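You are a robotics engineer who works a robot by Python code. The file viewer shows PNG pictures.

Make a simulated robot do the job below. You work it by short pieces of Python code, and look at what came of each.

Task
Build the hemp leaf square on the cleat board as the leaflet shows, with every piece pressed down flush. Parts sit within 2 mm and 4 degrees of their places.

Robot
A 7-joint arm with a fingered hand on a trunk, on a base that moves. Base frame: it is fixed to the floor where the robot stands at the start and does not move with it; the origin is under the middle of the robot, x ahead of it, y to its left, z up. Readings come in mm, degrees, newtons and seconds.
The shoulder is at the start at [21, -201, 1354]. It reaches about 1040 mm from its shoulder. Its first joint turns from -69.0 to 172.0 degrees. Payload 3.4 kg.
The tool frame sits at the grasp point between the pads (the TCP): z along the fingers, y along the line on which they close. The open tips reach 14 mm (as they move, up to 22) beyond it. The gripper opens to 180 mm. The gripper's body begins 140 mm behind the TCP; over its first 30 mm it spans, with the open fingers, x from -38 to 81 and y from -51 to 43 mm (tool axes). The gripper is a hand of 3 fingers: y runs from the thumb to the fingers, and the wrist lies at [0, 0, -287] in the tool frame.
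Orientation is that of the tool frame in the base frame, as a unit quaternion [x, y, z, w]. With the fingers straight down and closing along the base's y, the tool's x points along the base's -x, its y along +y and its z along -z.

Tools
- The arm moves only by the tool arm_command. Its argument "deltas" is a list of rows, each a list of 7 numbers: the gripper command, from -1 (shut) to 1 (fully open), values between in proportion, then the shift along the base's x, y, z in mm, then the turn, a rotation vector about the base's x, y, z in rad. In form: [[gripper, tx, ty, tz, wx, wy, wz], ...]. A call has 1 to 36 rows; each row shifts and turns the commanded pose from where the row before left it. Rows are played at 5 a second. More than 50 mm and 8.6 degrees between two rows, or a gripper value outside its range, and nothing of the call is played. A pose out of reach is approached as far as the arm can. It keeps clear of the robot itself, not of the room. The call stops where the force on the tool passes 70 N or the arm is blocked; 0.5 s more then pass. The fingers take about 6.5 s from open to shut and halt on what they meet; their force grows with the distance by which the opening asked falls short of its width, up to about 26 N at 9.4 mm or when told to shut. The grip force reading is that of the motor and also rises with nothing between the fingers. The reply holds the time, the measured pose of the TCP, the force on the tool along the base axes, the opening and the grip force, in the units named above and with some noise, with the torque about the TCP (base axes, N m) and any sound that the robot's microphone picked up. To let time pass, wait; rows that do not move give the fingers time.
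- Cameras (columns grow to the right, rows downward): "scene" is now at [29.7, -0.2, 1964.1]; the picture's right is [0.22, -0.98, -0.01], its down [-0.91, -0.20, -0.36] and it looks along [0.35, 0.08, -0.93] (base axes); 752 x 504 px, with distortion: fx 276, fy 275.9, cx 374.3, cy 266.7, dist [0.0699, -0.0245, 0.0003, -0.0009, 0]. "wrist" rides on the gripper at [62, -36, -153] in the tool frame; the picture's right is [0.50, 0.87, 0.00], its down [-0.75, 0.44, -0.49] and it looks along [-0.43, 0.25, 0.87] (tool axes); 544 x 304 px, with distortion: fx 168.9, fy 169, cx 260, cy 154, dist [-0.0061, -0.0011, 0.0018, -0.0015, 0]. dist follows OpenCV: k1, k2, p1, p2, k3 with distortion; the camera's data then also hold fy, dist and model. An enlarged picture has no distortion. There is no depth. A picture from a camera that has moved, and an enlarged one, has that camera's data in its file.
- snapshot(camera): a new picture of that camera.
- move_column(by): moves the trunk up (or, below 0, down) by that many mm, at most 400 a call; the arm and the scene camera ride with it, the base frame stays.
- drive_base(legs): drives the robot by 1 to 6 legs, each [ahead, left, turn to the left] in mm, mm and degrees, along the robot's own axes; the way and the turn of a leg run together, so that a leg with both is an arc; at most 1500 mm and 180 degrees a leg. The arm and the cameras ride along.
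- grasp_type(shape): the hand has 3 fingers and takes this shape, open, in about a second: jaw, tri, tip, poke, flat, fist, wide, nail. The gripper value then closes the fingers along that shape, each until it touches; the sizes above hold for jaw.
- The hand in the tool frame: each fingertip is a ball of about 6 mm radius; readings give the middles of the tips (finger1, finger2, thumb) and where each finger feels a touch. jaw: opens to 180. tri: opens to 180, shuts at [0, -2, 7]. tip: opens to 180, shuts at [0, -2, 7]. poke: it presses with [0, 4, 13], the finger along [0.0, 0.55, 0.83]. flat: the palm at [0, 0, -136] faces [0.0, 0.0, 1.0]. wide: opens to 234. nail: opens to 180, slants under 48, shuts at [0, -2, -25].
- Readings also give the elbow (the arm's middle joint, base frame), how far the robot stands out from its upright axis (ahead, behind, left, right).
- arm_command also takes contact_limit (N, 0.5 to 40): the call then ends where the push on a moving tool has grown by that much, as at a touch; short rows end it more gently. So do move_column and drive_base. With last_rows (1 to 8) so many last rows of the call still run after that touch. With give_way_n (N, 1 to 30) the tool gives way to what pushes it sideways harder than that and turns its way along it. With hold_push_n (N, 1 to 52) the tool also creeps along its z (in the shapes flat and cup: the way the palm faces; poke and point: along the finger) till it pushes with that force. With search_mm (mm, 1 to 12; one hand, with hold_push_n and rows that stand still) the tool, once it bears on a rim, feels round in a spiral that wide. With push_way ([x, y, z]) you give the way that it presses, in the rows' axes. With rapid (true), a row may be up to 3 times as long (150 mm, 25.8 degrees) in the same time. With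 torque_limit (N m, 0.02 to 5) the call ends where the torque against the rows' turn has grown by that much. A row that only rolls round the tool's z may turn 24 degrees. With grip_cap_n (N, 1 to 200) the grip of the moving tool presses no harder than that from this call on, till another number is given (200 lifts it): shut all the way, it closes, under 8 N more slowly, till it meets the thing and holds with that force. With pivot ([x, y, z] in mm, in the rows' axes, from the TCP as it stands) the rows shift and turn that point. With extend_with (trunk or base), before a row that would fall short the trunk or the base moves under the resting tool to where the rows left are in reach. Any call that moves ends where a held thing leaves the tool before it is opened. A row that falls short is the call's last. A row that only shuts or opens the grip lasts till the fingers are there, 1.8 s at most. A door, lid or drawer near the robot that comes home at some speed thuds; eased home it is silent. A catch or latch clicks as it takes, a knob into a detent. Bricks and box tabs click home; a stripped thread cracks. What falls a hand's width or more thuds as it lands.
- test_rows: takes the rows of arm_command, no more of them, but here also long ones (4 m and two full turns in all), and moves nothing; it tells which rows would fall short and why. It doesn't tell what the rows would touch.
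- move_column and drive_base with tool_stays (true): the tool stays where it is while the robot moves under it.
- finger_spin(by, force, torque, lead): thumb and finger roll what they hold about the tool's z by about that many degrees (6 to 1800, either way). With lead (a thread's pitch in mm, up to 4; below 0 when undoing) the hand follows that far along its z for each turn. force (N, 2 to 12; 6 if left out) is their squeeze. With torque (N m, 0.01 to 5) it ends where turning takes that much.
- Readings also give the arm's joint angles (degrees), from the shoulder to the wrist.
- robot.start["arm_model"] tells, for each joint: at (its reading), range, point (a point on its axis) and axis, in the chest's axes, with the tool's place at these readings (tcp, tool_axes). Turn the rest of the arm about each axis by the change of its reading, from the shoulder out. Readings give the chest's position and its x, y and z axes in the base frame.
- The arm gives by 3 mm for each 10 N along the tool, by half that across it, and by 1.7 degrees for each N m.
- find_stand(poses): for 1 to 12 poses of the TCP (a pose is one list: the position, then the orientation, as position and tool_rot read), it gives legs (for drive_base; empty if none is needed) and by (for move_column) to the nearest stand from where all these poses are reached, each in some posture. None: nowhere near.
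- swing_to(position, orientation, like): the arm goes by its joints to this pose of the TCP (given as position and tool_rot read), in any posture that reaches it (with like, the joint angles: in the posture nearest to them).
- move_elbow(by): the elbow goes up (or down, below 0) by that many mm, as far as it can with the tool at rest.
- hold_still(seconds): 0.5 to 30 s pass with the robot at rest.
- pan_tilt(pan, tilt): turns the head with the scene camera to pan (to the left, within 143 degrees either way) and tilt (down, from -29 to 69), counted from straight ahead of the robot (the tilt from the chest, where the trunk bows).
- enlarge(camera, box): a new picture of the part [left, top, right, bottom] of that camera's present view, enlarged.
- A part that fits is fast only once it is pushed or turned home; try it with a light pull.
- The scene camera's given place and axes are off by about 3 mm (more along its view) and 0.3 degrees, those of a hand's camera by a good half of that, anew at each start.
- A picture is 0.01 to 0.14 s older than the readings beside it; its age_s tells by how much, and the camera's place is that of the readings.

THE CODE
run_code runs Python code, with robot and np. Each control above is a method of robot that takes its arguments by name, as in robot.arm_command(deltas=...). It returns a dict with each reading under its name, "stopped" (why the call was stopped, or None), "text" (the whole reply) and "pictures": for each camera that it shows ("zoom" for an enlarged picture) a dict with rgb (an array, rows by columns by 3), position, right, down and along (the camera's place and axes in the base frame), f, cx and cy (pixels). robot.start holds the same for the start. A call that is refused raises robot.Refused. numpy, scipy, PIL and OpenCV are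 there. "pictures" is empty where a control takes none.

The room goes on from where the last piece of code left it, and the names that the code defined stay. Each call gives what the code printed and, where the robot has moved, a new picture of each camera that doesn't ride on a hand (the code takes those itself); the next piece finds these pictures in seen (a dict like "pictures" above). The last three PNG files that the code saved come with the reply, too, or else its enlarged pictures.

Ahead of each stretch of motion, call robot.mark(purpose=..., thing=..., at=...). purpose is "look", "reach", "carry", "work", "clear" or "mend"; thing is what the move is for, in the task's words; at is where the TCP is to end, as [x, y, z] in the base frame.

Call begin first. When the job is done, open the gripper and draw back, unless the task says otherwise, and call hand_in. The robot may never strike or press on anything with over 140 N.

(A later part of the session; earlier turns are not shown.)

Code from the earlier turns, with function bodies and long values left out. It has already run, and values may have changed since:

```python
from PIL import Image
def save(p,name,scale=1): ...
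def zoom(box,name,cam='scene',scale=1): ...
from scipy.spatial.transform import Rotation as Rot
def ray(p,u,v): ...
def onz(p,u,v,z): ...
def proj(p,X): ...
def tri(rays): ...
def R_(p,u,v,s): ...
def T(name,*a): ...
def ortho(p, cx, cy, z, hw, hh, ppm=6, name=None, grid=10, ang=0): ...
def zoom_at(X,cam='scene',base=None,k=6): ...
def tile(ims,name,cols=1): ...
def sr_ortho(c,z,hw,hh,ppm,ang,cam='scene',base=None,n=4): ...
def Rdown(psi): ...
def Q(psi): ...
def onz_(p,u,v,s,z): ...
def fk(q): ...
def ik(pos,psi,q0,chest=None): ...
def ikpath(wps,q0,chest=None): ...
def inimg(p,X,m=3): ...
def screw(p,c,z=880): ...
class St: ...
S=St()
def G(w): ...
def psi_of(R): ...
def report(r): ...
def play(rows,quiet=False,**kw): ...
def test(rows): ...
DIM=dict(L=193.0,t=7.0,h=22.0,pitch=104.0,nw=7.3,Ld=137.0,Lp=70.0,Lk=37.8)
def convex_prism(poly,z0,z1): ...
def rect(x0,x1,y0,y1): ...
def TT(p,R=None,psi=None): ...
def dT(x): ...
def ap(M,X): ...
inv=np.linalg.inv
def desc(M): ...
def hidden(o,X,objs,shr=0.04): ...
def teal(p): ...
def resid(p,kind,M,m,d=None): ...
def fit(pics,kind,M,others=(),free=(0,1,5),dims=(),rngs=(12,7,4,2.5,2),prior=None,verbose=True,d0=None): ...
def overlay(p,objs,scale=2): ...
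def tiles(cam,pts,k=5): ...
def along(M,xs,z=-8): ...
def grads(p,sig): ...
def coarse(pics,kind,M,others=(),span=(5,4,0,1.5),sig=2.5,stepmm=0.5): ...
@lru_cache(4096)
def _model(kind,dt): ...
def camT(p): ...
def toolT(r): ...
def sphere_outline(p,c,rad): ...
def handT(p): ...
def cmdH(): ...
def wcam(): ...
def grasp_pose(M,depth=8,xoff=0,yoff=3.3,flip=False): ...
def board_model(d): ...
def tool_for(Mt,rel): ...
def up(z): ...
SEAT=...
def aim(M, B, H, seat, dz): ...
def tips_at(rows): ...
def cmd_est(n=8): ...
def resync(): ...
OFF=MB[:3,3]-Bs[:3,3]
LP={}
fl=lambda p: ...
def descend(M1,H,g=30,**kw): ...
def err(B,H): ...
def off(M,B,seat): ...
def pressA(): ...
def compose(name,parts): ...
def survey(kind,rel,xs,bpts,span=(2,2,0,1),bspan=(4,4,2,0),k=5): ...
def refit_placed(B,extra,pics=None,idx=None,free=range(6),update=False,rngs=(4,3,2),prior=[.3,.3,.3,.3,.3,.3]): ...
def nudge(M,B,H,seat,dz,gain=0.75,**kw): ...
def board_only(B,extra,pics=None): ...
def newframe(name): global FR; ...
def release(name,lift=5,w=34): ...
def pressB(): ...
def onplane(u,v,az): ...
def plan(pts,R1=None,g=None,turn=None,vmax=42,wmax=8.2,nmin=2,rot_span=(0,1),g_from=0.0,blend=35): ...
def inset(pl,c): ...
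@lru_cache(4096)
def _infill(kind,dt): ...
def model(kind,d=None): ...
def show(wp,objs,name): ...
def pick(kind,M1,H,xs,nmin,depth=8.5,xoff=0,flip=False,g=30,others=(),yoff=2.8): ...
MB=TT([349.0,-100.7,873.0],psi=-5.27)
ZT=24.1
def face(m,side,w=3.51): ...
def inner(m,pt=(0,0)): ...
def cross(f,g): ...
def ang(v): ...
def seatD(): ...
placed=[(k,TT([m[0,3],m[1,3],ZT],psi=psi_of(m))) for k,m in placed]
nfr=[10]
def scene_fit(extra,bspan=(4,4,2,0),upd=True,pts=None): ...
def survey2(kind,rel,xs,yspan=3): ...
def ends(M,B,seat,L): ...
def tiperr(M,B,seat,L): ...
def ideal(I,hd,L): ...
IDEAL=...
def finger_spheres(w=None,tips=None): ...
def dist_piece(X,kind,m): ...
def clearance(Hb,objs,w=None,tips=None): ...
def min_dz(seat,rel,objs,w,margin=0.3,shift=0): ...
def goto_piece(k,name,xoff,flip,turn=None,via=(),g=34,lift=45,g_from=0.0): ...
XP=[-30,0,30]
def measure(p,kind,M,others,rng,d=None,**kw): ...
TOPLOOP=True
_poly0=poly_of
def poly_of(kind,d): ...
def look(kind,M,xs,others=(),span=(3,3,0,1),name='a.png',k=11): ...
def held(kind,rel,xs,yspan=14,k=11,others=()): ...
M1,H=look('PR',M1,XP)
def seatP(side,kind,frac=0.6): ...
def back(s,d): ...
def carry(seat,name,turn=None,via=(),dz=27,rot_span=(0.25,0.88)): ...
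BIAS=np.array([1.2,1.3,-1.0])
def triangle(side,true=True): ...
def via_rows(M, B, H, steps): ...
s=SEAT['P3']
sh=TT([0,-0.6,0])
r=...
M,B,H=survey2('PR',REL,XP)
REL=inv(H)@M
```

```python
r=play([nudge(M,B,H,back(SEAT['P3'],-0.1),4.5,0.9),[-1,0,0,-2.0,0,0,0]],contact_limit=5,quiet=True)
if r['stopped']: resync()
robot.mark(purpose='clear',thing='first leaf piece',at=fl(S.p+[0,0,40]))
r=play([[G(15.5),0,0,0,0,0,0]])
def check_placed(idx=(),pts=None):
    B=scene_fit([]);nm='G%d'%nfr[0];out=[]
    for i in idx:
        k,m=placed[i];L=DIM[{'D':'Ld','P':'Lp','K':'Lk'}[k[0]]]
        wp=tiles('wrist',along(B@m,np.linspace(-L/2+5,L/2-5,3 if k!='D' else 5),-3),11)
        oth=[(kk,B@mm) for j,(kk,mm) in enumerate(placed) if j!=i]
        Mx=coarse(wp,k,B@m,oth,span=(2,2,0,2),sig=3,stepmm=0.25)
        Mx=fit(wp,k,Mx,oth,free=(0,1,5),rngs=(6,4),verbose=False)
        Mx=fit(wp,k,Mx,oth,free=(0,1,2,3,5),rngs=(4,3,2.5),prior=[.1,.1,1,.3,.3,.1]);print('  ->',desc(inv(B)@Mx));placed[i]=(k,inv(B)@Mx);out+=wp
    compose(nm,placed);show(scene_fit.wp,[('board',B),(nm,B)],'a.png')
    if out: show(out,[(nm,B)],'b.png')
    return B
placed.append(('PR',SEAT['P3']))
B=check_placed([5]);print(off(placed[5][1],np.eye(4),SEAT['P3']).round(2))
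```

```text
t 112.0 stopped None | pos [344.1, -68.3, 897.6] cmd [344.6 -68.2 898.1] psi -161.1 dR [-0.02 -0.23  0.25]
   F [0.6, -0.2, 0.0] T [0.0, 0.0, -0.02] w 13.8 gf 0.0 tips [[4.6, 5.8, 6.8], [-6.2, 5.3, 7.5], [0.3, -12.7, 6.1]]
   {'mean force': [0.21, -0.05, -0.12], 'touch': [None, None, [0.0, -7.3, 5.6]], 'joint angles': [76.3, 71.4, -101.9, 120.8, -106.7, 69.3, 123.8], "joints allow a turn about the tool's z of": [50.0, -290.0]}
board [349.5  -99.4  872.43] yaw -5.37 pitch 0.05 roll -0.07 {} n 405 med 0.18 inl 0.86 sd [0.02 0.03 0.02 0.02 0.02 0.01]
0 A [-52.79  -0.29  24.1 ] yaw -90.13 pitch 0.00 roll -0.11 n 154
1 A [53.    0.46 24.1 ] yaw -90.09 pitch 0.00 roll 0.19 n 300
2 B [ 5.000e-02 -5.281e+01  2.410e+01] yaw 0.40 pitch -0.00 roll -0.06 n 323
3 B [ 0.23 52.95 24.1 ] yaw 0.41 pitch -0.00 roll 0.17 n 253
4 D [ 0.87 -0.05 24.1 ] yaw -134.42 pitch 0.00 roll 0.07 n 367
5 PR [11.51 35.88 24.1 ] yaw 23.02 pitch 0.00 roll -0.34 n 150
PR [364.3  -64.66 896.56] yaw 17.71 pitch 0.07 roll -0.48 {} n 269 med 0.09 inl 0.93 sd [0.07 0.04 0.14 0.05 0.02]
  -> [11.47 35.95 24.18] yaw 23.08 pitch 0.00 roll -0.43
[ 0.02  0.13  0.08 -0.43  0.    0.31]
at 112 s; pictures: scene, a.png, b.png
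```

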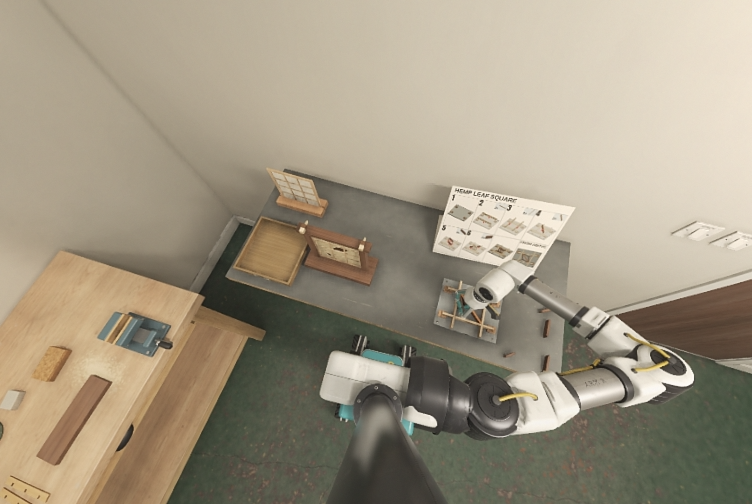

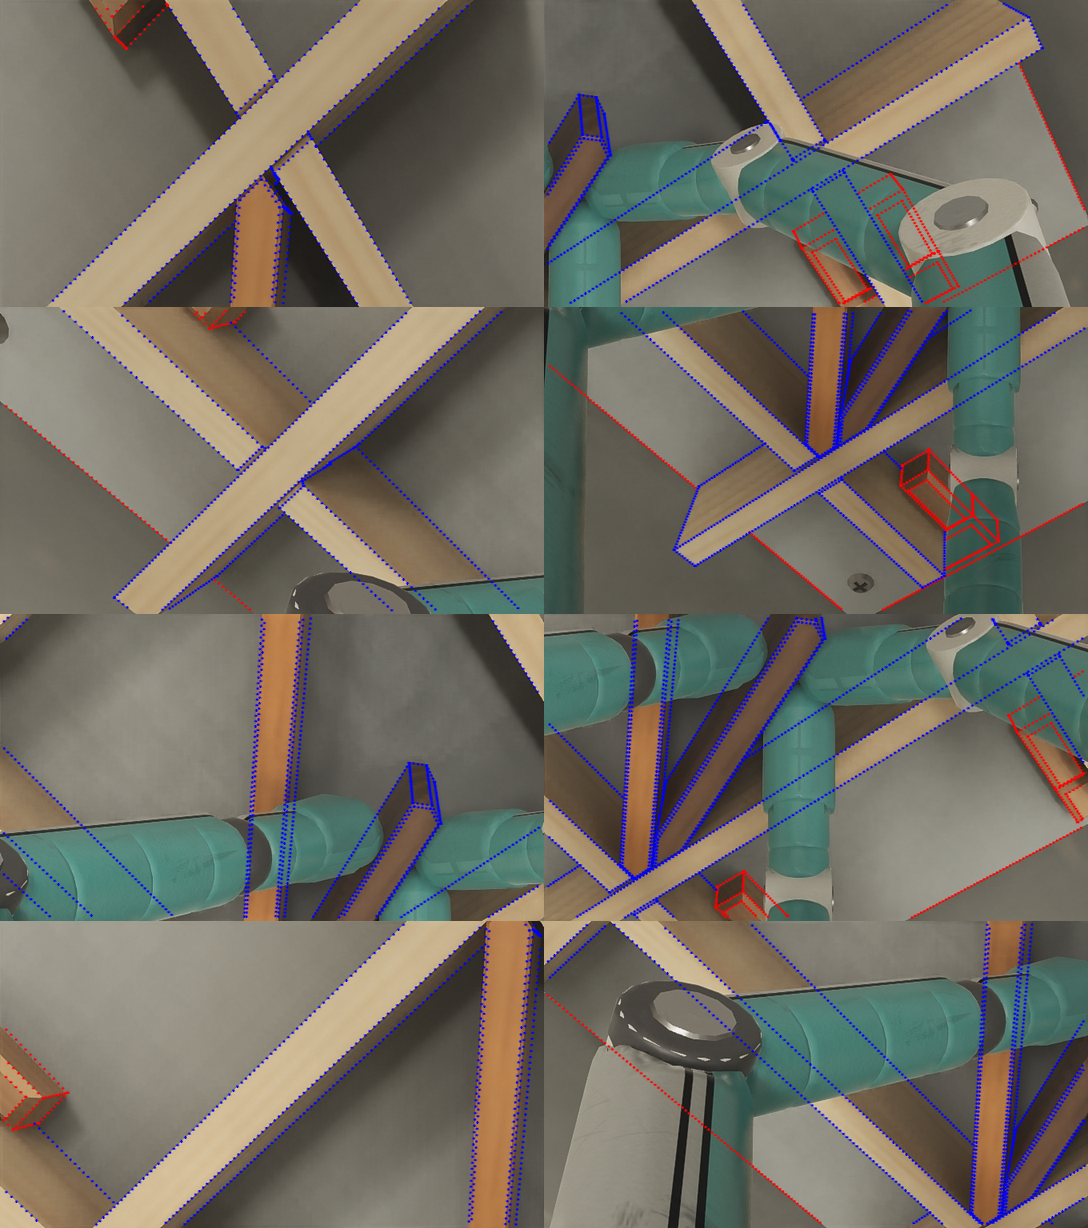

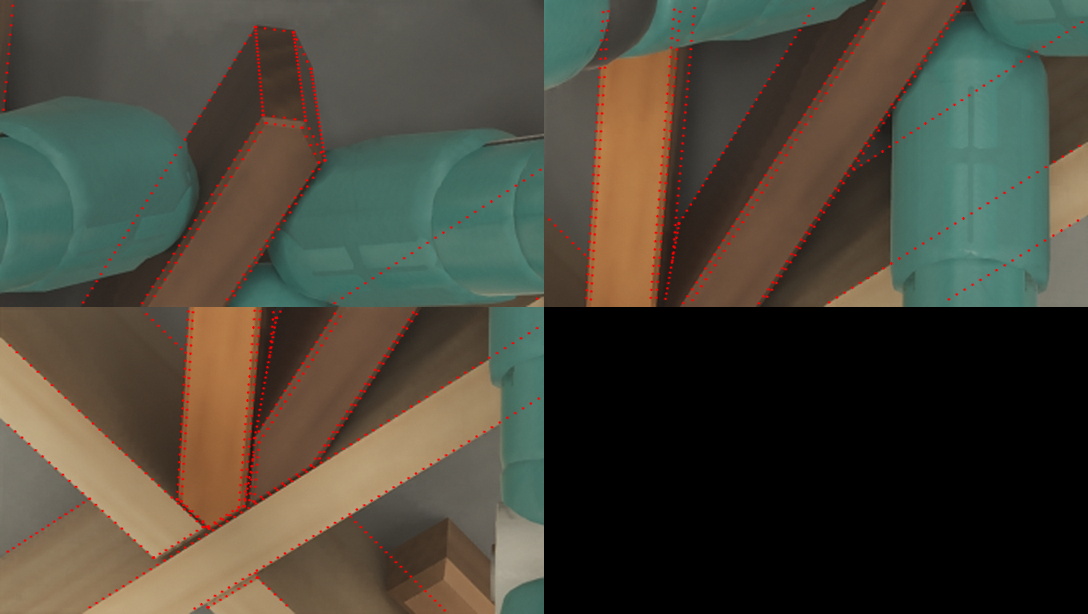

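```python
def goto_piece(k,name,xoff,flip,turn=None,via=(),g=34,lift=45,pre=True,rot_span=(0.12,0.92)):
    pre=[[G(19.5),0,0,0.8,0,0,0],[G(19.5),0,0,4,0,0,0],[G(19.5),0,0,8,0,0,0]] if pre else []
    p0=S.p.copy();S.p=S.p+[0,0,sum(r[3] for r in pre)]
    p,R=grasp_pose(LP[k+'w'],depth=5,yoff=2.8,xoff=xoff,flip=flip);p+=np.array([2.5,0.3,-0.3])
    rows=plan([np.r_[S.p[:2],max(S.p[2]+15,892+lift)],*via,p+[0,0,48],p+[0,0,22]],R,G(g),turn=turn,rot_span=rot_span);S.p=p0
    rows=pre+rows
    t=robot.test_rows(deltas=[fl(x) for x in rows])['text'];assert t.startswith('every'),t
    robot.mark(purpose='reach',thing=name,at=fl(p))
    return play(rows)
r=goto_piece('P2','second leaf piece',-19,False)
M1,H=look('PL',LP['P2w'],XP,span=(5,5,0,2));fit(look.wp,'PL',M1,dims=('bl','br'),rngs=(3,3))
def scene_board(name='c.png'):
    z=zoom_at(ap(MB,[0,-7,20]),'scene',None,k=14);save(z,name,1.5);return z
z=scene_board()
```

```text
t 116.3 stopped None | pos [361.5, -391.3, 908.2] cmd [ 360.5 -391.6  909.2] psi 171.2 dR [ 0.13  0.22 -0.04]
   F [0.2, -0.5, -0.6] T [0.02, -0.02, -0.02] w 34.6 gf 0.0 tips [[20.7, 12.3, 6.4], [-20.4, 12.0, 7.0], [-0.4, -23.1, 6.2]]
   {'joint angles': [74.3, 92.5, -98.2, 88.1, -88.7, 66.0, 94.0], "joints allow a turn about the tool's z of": [80.0, -260.0]}
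PL [ 338.7  -392.43  885.07] yaw 171.11 pitch 0.00 roll 0.00 {} n 315 med 0.04 inl 1.00 sd [0.02 0.02 0.08 0.02]
rel [ 19.33   4.22 -23.92] yaw -0.20 pitch 0.10 roll 0.10 hand z 909.0
PL [ 338.69 -392.43  885.07] yaw 171.11 pitch 0.00 roll 0.00 {'bl': np.float64(-0.02), 'br': np.float64(-0.02)} n 314 med 0.05 inl 1.00 sd [0.02 0.01 0.02 0.05 0.06]
at 116 s; pictures: scene, a.png, c.png
```

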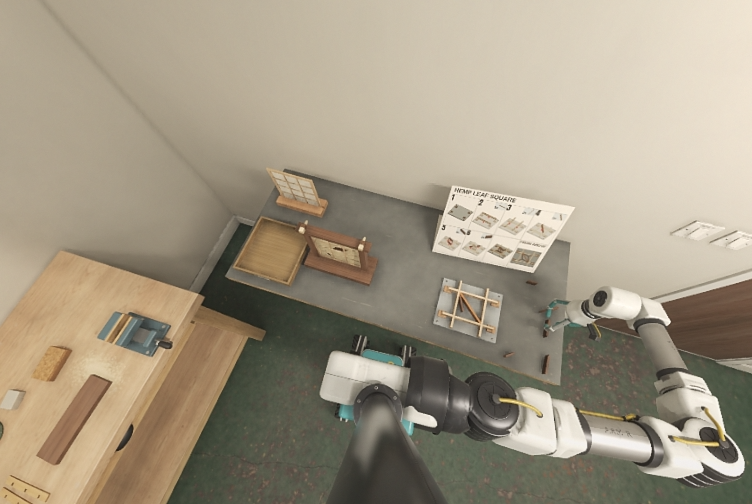

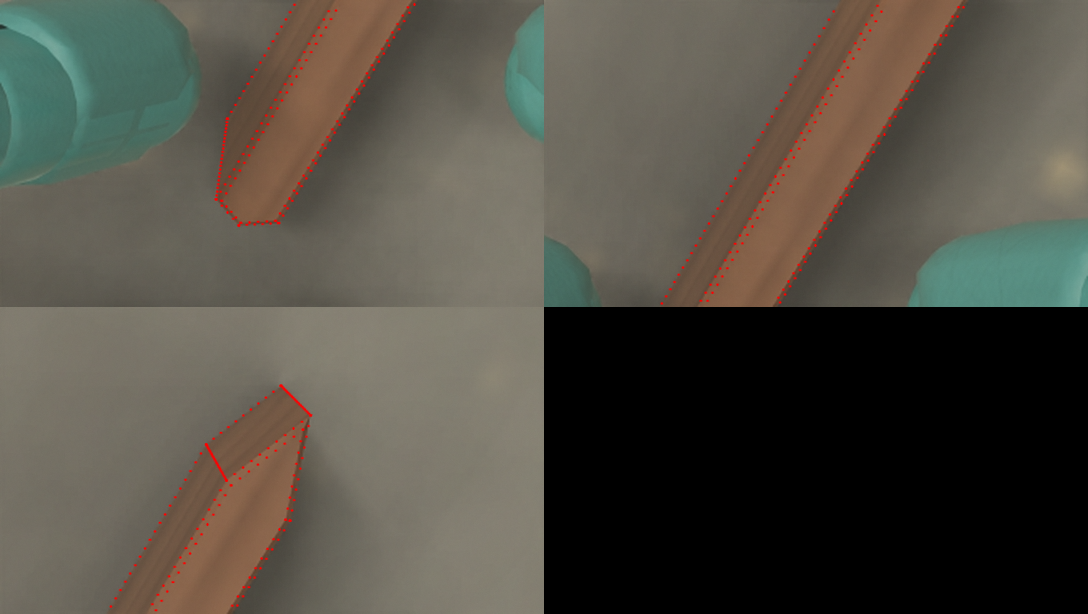

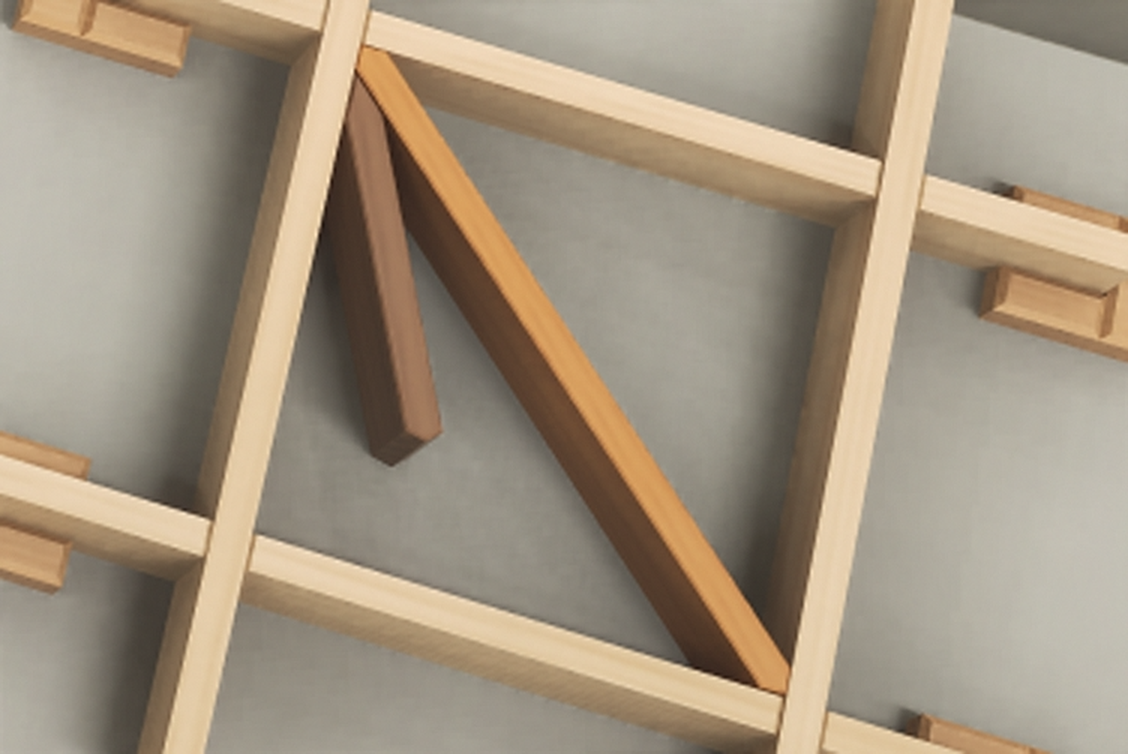

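```python
REL=pick('PL',M1,H,XP,150,depth=5.2,xoff=-19,flip=False,g=28)
assert abs(psi_of(REL))<12 and S.r['width']>5 and abs(REL[2,3])<3
SEAT['P2']=seatP('NL','PL');BIAS=np.array([1.3,1.5,-1.0])
r=carry(SEAT['P2'],'second leaf piece')
M,B,H=survey2('PL',REL,XP);SEAT['P2']=seatP('NL','PL');ends(M,B,SEAT['P2'],DIM['Lp']);REL=inv(H)@M
def gaps(kind,m,z=-23.5):
    # plan-view gaps between a piece's lower outline and the placed pieces
    P=ap(m,[[*p,z] for p in poly_of(kind,DIM)])[:,:2];out={}
    for i,(k,mm) in enumerate(placed):
        Qq=ap(mm,[[*p,0] for p in (rect(-97.5,97.5,-3.51,3.51) if k in('A','B') else poly_of(k,DIM))])[:,:2];g=-1e9
        for U,V in ((P,Qq),(Qq,P)):
            N,D=convex_prism(U,0,1);g=max(g,((V@N[:-2,:2].T).min(0)-D[:-2]).max())
        if g<4: out['%d%s'%(i,k)]=round(float(g),2)
    return out
print('now',gaps('PL',inv(B)@M),'seat',gaps('PL',SEAT['P2']))
```

```text
PL [ 339.52 -392.39  886.64] yaw 170.98 pitch 0.00 roll 0.00 {} n 329 med 0.03 inl 1.00 sd [0.02 0.01 0.06 0.02]
rel [19.36  3.02 -3.23] yaw -0.26 pitch 0.05 roll 0.01 hand z 889.9
t 118.7 stopped None | pos [359.7, -390.7, 886.9] cmd [ 359.9 -393.   887.6] psi 171.2 dR [0.02 0.23 0.16]
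   F [-0.4, 0.4, -0.1] T [0.01, 0.04, -0.01] w 7.4 gf 25.6 tips [[3.9, 3.9, 5.9], [-2.9, 4.1, 7.1], [-0.1, -8.5, 6.2]]
   {'mean force': [-0.01, 0.02, 0.06], 'touch': [None, None, [0.0, -5.0, 5.3]], 'joint angles': [72.3, 91.2, -99.6, 86.6, -88.2, 62.7, 93.7], "joints allow a turn about the tool's z of": [80.0, -260.0]}
PL [ 340.27 -391.66  886.88] yaw 171.89 pitch 0.57 roll 1.73 {} n 240 med 0.06 inl 1.00 sd [0.02 0.02 0.09 0.05 0.12 0.03]
held [19.15  2.85 -0.94] yaw 0.61 pitch 0.62 roll 1.80 score 41
gap 140.29
slack 0.92
t 122.8 stopped None | pos [321.2, -88.2, 925.1] cmd [320.4 -89.2 923.9] psi -118.4 dR [-0.05 -0.27 -0.05]
   F [0.6, -0.3, 1.4] T [-0.02, 0.01, 0.04] w 7.1 gf 26.2 tips [[3.9, 3.9, 5.9], [-2.9, 4.1, 7.1], [-0.1, -8.5, 6.2]]
   {'touch': [None, None, [0.0, -6.0, 6.5]], 'joint angles': [79.1, 75.7, -101.4, 124.4, -104.0, 74.5, 79.1], "joints allow a turn about the tool's z of": [90.0, -250.0]}
PL [ 312.79 -109.55  925.76] yaw -117.09 pitch 0.25 roll 0.78 {} n 242 med 0.04 inl 1.00 sd [0.03 0.02 0.08 0.05 0.12 0.03]
held [19.14  2.85 -1.14] yaw 1.11 pitch 0.77 roll 2.40 score 43
board [ 349.31 -101.88  873.6 ] yaw -5.22 pitch -0.01 roll -0.15 {} n 575 med 0.12 inl 0.96 sd [0.01 0.01 0.01 0.01 0.02 0.  ]
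0 A [-52.75   0.43  24.1 ] yaw -90.13 pitch 0.00 roll -0.03 n 193
1 A [52.95  0.41 24.1 ] yaw -90.09 pitch 0.00 roll 0.16 n 307
2 B [-5.000e-02 -5.249e+01  2.410e+01] yaw 0.01 pitch 0.00 roll 0.08 n 407
3 B [ 0.3  53.15 24.1 ] yaw 0.02 pitch 0.00 roll 0.28 n 285
4 D [-1.00e-02 -2.30e-01  2.41e+01] yaw -134.87 pitch -0.00 roll -0.01 n 228
5 PR [11.47 35.95 24.18] yaw 23.08 pitch 0.00 roll -0.43 n 0
actual-cmd [-1.34 -1.12  2.31] [ 0.13 -0.22  0.12]
gap 139.67
slack 0.65
off [ 1.600e-01 -2.000e-02  2.803e+01  7.200e-01  3.900e-01  7.300e-01] 
 bottom front [-0.01  0.72  4.3 ] back [-0.   -0.18  4.78]
now {'0A': 0.65, '4D': -0.01, '5PR': 0.65} seat {'0A': 0.09, '4D': 0.62, '5PR': 0.59}
at 123 s; pictures: scene, b.png, a.png
```

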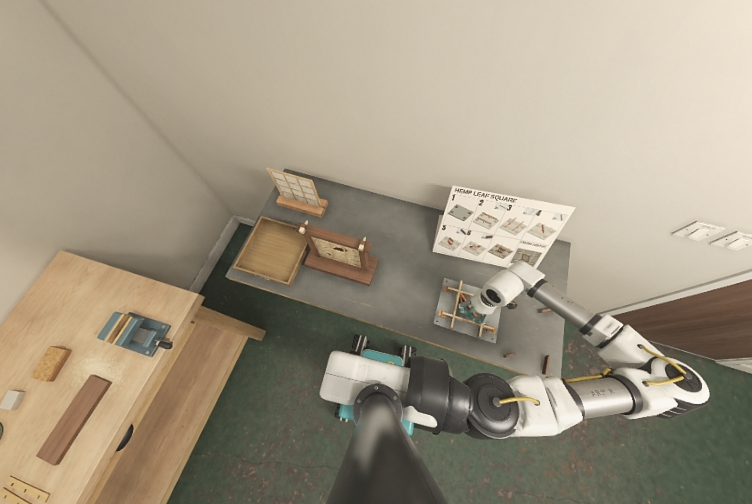

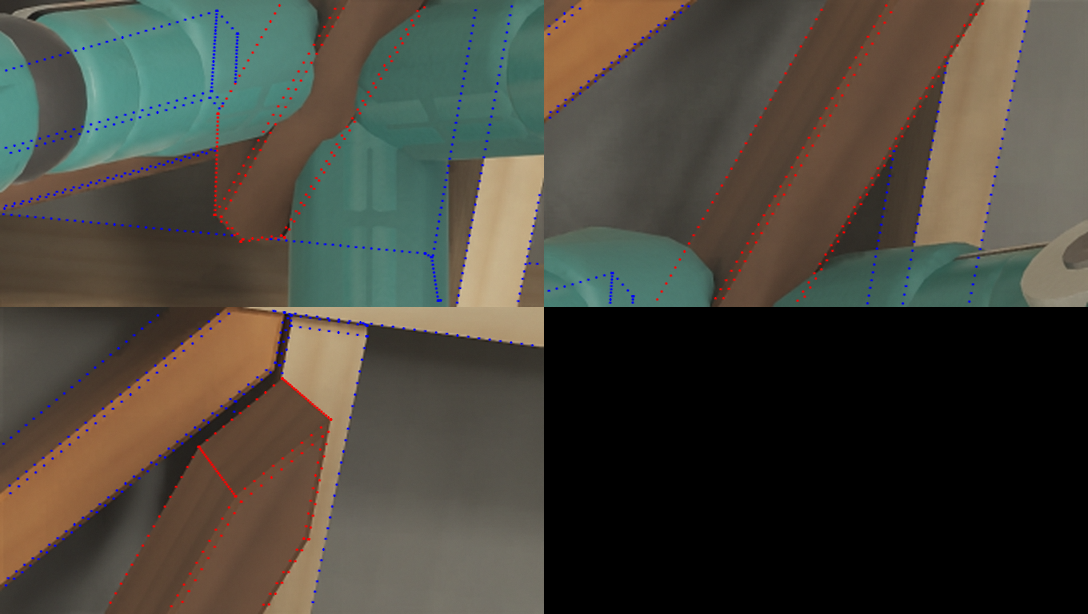

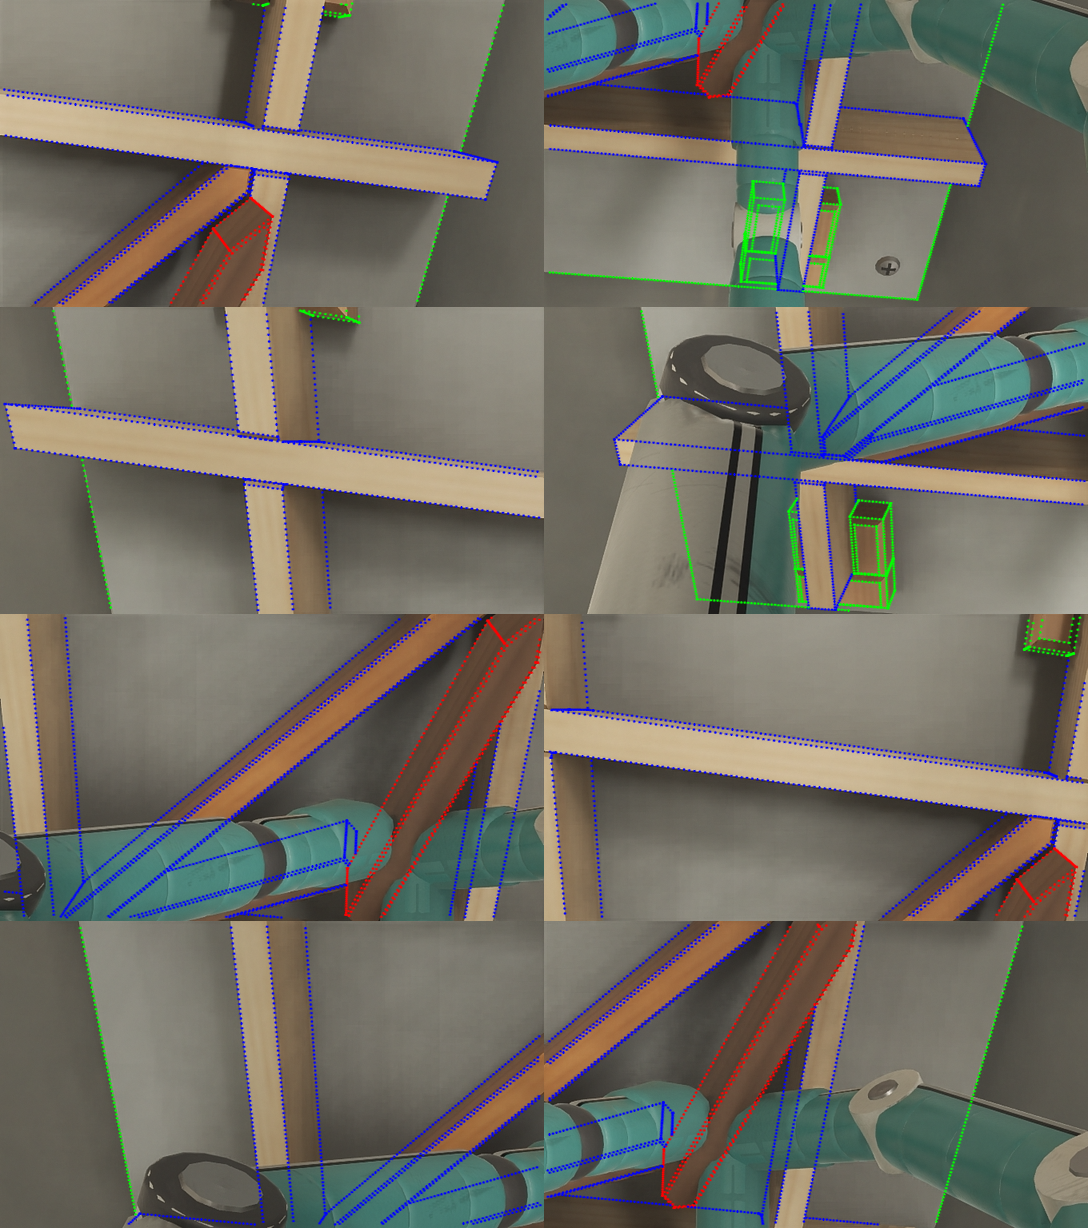

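```python
def scene_measure(pics,idx,update=True,extra=()):
    global TOPLOOP
    TOPLOOP=False
    try:
        nfr[0]+=1;nm='S%d'%nfr[0];compose(nm,placed[:4])
        B0=MB.copy();B0[:3,3]-=OFF
        oth=lambda B:[('board',B)]+[(k,B@m) for k,m in placed[4:]]
        Bs=coarse(pics,nm,B0,oth(B0),span=(4,4,0,0.5),sig=1.5)
        Bs=fit(pics,nm,Bs,oth(Bs),free=(0,1,2,5),rngs=(4,3,2))
        for i in idx:
            k,m=placed[i];o=[(kk,Bs@mm) for j,(kk,mm) in enumerate(placed) if j!=i]+[(kk,Bs@mm) for kk,mm in extra]
            Mx=coarse(pics,k,Bs@TT([m[0,3],m[1,3],ZT],psi=psi_of(m)),o,span=(1.5,2,0,2),sig=1.2,stepmm=0.25)
            Mx=fit(pics,k,Mx,o,rngs=(3,2,2));print('  ->',i,desc(inv(Bs)@Mx),'was',desc(m))
            if update: placed[i]=(k,inv(Bs)@Mx)
        compose(nm+'a',placed);Image.fromarray(overlay(pics[0],[(nm+'a',Bs)],1.5)).save('c.png')
    finally: TOPLOOP=True
    return Bs
scene_measure([z],[5])
print('now',gaps('PL',inv(B)@M),'seat',gaps('PL',SEAT['P2']));print(off(placed[5][1],np.eye(4),seatP('NL','PR')).round(2))
z2=scene_board('b.png')
```

```text
S19 [ 348.19 -107.86  872.69] yaw -5.36 pitch 0.00 roll 0.00 {} n 466 med 0.24 inl 0.86 sd [0.06 0.06 0.21 0.01]
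PR [362.04 -72.91 896.79] yaw 16.95 pitch 0.00 roll 0.00 {} n 59 med 0.18 inl 0.97 sd [0.11 0.06 0.15]
  -> 5 [10.52 36.08 24.1 ] yaw 22.31 pitch 0.00 roll 0.00 was [11.47 35.95 24.18] yaw 23.08 pitch 0.00 roll -0.43
now {'0A': 0.65, '4D': -0.01, '5PR': 0.22} seat {'0A': 0.09, '4D': 0.62, '5PR': 0.19}
gap 139.67
slack 0.67
[-0.81  0.46  0.    0.    0.   -0.17]
at 123 s; pictures: c.png, b.png
```

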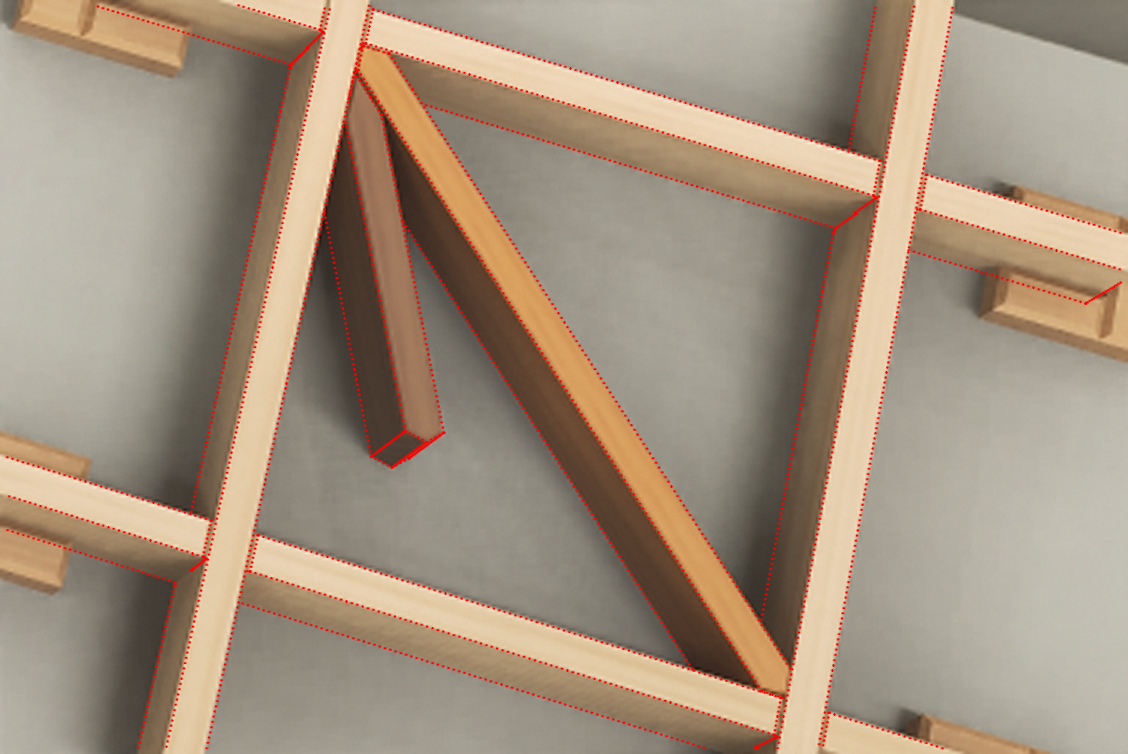

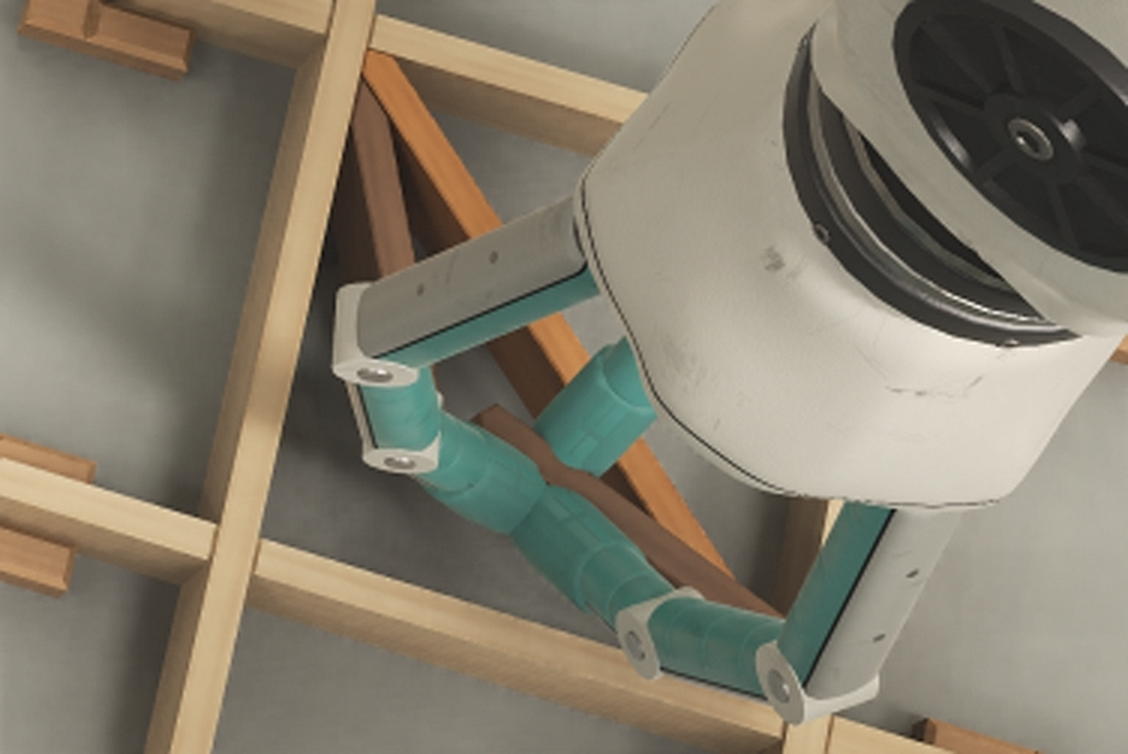

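```python
ent=SEAT['P2']@TT([0,0.3,0])
r=play([nudge(M,B,H,ent,24.3,0.85)],quiet=True)
M,B,H=survey2('PL',REL,XP);ends(M,B,SEAT['P2'],DIM['Lp']);REL=inv(H)@M;g=gaps('PL',inv(B)@M);print(g)
def okgap(g): return all(v>(-0.3 if k[-1] in 'AB' else -0.65) for k,v in g.items())
if okgap(g):
    robot.mark(purpose='work',thing='lower second leaf piece into its place',at=fl(S.p-[0,0,21]))
    r=play([nudge(M,B,H,ent,22,0.6),[-1,0,0,-3,0,0,0]]+[[-1,0,0,-4,0,0,0]]*3,contact_limit=5)
    if r['stopped']: resync()
    M,B,H=survey2('PL',REL,XP);SEAT['P2']=seatP('NL','PL');ends(M,B,SEAT['P2'],DIM['Lp']);REL=inv(H)@M;print(gaps('PL',inv(B)@M))
```

```text
PL [ 312.36 -107.76  921.11] yaw -117.61 pitch 0.01 roll 0.09 {} n 240 med 0.04 inl 1.00 sd [0.03 0.02 0.08 0.05 0.12 0.03]
held [19.16  2.88 -0.97] yaw 1.12 pitch 0.75 roll 2.38 score 42
board [348.79 -99.91 872.85] yaw -5.27 pitch 0.12 roll -0.02 {} n 565 med 0.12 inl 0.95 sd [0.01 0.01 0.01 0.01 0.02 0.  ]
0 A [-52.75   0.43  24.1 ] yaw -90.13 pitch 0.00 roll -0.04 n 210
1 A [52.96  0.42 24.1 ] yaw -90.10 pitch 0.00 roll 0.16 n 297
2 B [-5.000e-02 -5.249e+01  2.410e+01] yaw 0.00 pitch 0.00 roll 0.06 n 405
3 B [ 0.26 53.15 24.1 ] yaw 0.01 pitch 0.00 roll 0.22 n 315
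4 D [ 1.00e-02 -2.30e-01  2.41e+01] yaw -134.88 pitch -0.00 roll -0.02 n 211
5 PR [10.87 35.46 24.21] yaw 21.97 pitch -0.01 roll -0.00 n 2
actual-cmd [-1.71 -1.13  1.95] [ 0.1  -0.33  0.26]
off [2.200e-01 1.000e-02 2.409e+01 1.900e-01 6.000e-02 2.600e-01] 
 bottom front [0.19 0.26 0.55] back [ 0.2  -0.07  0.63]
{'0A': 0.21, '4D': 0.34, '5PR': 0.25}
t 125.0 stopped None | pos [320.8, -89.8, 902.8] cmd [321.2 -89.2 903. ] psi -119.2 dR [ 0.04  0.05 -0.04]
   F [0.5, -0.2, -0.4] T [-0.03, -0.02, 0.0] w 7.1 gf 25.9 tips [[3.9, 3.9, 5.9], [-2.9, 4.1, 7.1], [-0.1, -8.5, 6.2]]
   {'touch': [None, None, [-0.2, -5.9, 5.5]], 'joint angles': [76.8, 74.2, -102.2, 121.9, -105.0, 72.6, 79.5], "joints allow a turn about the tool's z of": [90.0, -250.0]}
PL [ 312.97 -108.88  902.97] yaw -118.00 pitch 0.14 roll -0.13 {} n 222 med 0.04 inl 1.00 sd [0.03 0.05 0.18 0.07 0.27 0.07]
held [19.15  2.84 -1.19] yaw 1.08 pitch 1.06 roll 2.43 score 38
board [ 349.44 -100.75  872.44] yaw -5.25 pitch -0.01 roll -0.05 {} n 584 med 0.10 inl 0.94 sd [0.01 0.01 0.01 0.01 0.01 0.  ]
0 A [-52.75   0.44  24.1 ] yaw -90.13 pitch 0.00 roll -0.04 n 279
1 A [52.95  0.42 24.1 ] yaw -90.09 pitch 0.00 roll 0.16 n 258
2 B [-4.000e-02 -5.249e+01  2.410e+01] yaw 0.01 pitch 0.00 roll 0.06 n 408
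3 B [ 0.29 53.16 24.1 ] yaw 0.01 pitch 0.00 roll 0.25 n 394
4 D [ 0.43  0.21 24.1 ] yaw -134.88 pitch -0.00 roll -0.02 n 187
5 PR [11.62 35.89 24.15] yaw 21.74 pitch 0.01 roll 8.69 n 88
actual-cmd [-1.76 -1.51  1.56] [ 0.11 -0.01  0.06]
gap 139.66
slack 0.65
off [ 0.46  0.2   6.42 -0.15  0.19 -0.15] 
 bottom front [  0.38   0.04 -17.19] back [  0.38   0.23 -16.96]
{'0A': -0.01, '4D': 0.4, '5PR': 1.22}
at 125 s; pictures: scene, b.png, a.png
```

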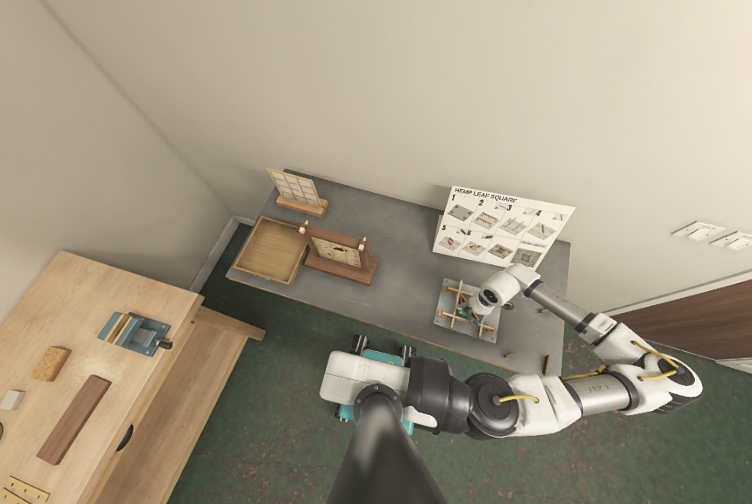

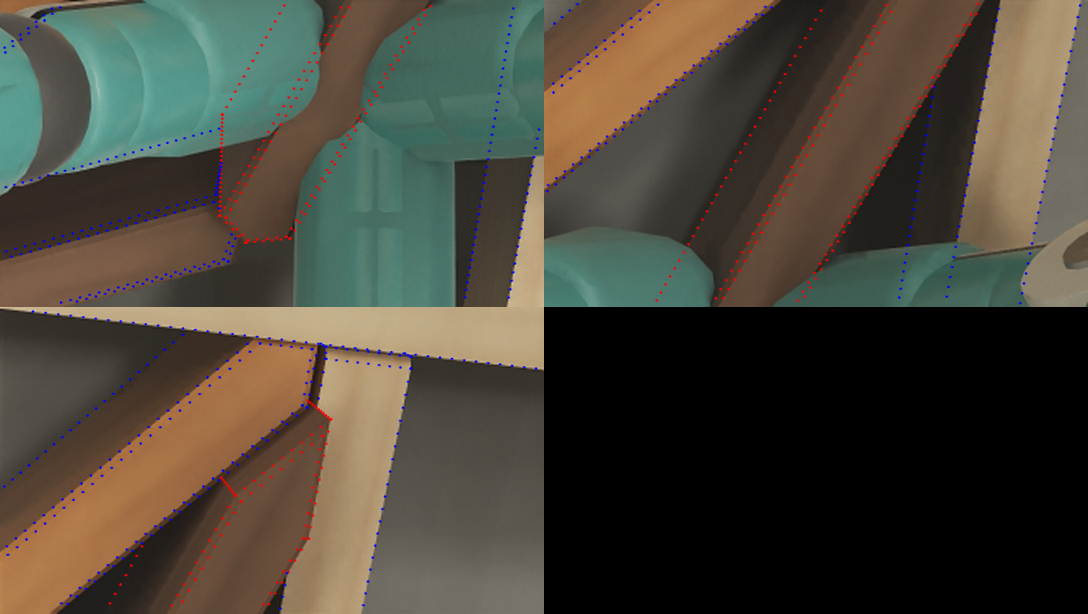

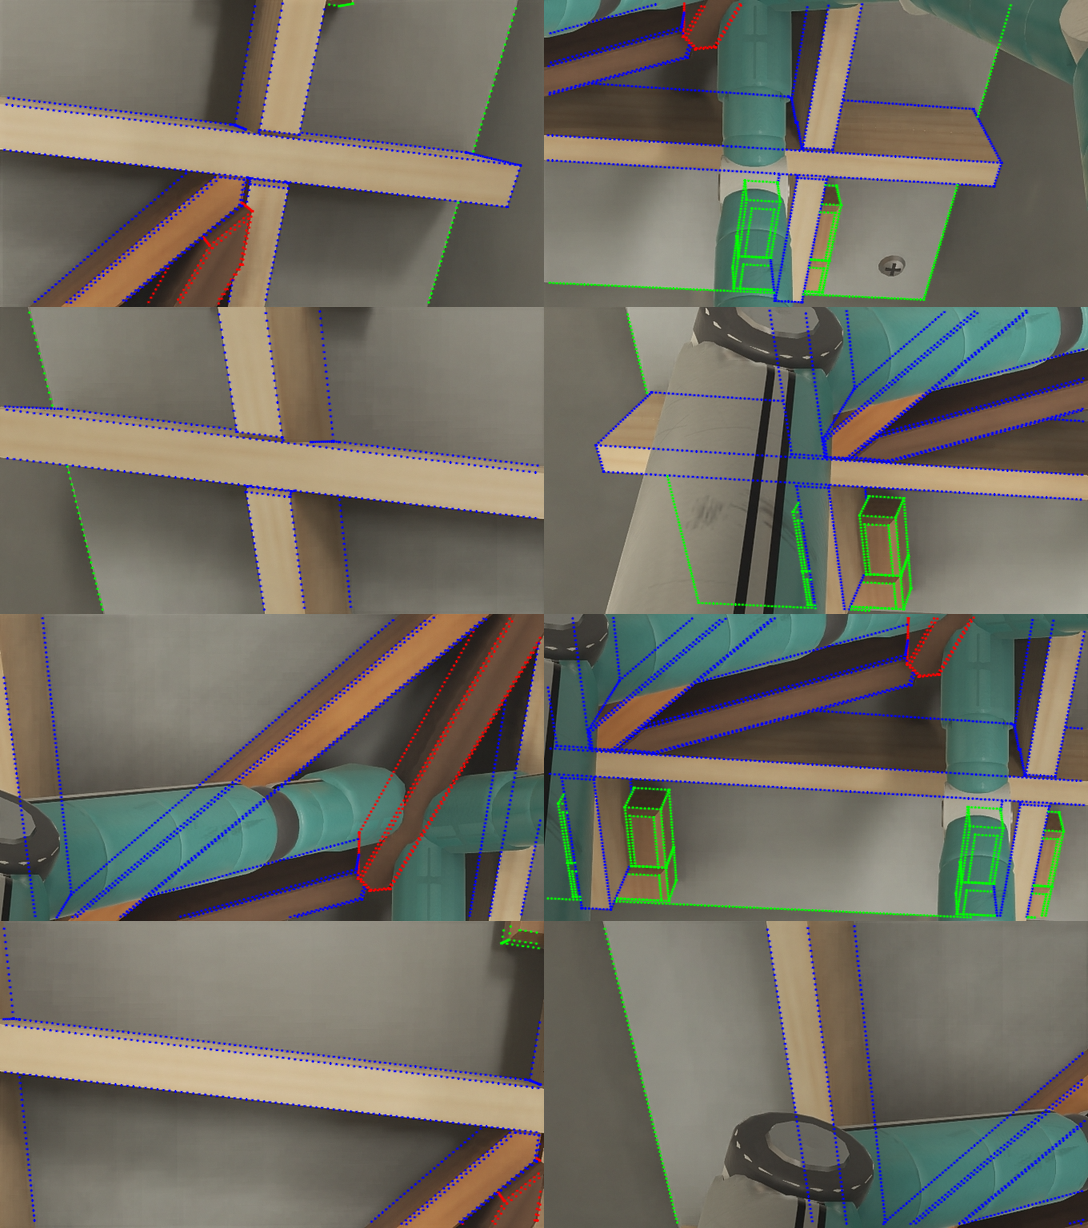

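```python
def flat(m): return TT([m[0,3],m[1,3],ZT],psi=psi_of(m))
def refit_placed(B,extra,pics=None,idx=None,free=None,update=False,rngs=(4,3,2),prior=None):
    out=[];txt=[]
    for i,(k,m) in enumerate(placed):
        m=flat(m);oth=[('board',B)]+[(kk,B@mm) for j,(kk,mm) in enumerate(placed) if j!=i]+list(extra)
        Mi=fit(pics,k,B@m,oth,free=(0,1,5),rngs=rngs if i<4 else (4,3,2),verbose=False,prior=[.5,.5,.3,1,.3,.5]);n=sum(len(x[1]) for x in fit.ms);mi=inv(B)@Mi
        txt.append('%d%s %.2f %.2f %.2f n%d'%(i,k,mi[0,3],mi[1,3],psi_of(mi),n));out.append(mi)
        if update and n>40: placed[i]=(k,mi)
    print(' | '.join(txt));return out
placed=[(k,flat(m)) for k,m in placed]
r=play([nudge(M,B,H,SEAT['P2']@TT([0,0.3,0],psi=-0.2),3.0,0.7)],contact_limit=5,quiet=True)
if r['stopped']: resync()
robot.mark(purpose='clear',thing='second leaf piece',at=fl(S.p+[0,0,40]))
r=play([[G(16.5),0,0,0,0,0,0]])
placed.append(('PL',SEAT['P2']))
B=check_placed([5,6]);print(off(placed[6][1],np.eye(4),seatP('NL','PL')).round(2),off(placed[5][1],np.eye(4),seatP('NL','PR')).round(2))
```

```text
t 127.2 stopped None | pos [323.0, -88.4, 901.7] cmd [321.4 -89.  899.5] psi -119.2 dR [ 0.21  0.09 -0.  ]
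   F [0.2, 0.5, -0.2] T [-0.02, 0.01, 0.0] w 13.9 gf 0.1 tips [[8.5, 6.3, 6.3], [-7.7, 6.7, 6.6], [-0.6, -12.2, 6.3]]
   {'mean force': [-0.12, -0.13, 0.0], 'touch': [[12.4, 9.5, 7.0], None, [0.1, -5.6, 6.6]], 'joint angles': [76.4, 73.8, -102.3, 121.6, -105.3, 72.2, 79.7], "joints allow a turn about the tool's z of": [90.0, -250.0]}
board [ 350.16 -101.36  873.46] yaw -5.41 pitch 0.01 roll -0.09 {} n 576 med 0.10 inl 0.96 sd [0.01 0.01 0.01 0.01 0.01 0.  ]
0A -53.45 0.41 -90.04 n268 | 1A 52.74 0.40 -90.07 n256 | 2B -0.35 -52.49 0.02 n414 | 3B -0.20 53.34 0.06 n380 | 4D 0.37 0.34 -134.86 n212 | 5PR 12.01 36.13 21.36 n111 | 6PL -34.79 -10.25 -112.50 n131
PR [364.89 -66.04 897.96] yaw 15.89 pitch 0.04 roll 0.17 {} n 218 med 0.08 inl 0.99 sd [0.05 0.11 0.22 0.08 0.04]
  -> [11.32 36.51 24.56] yaw 21.30 pitch 0.00 roll 0.25
PL [ 314.57 -108.31  897.94] yaw -117.91 pitch -0.09 roll 0.83 {} n 235 med 0.04 inl 1.00 sd [0.03 0.02 0.08 0.08 0.02]
  -> [-34.78 -10.32  24.46] yaw -112.49 pitch -0.00 roll 0.80
gap 140.1
slack 0.72
gap 140.1
slack 1.08
[-1.13  1.09  0.36  0.8  -0.    0.08] [ 0.4   0.26  0.46  0.25  0.   -1.17]
at 127 s; pictures: scene, a.png, b.png
```

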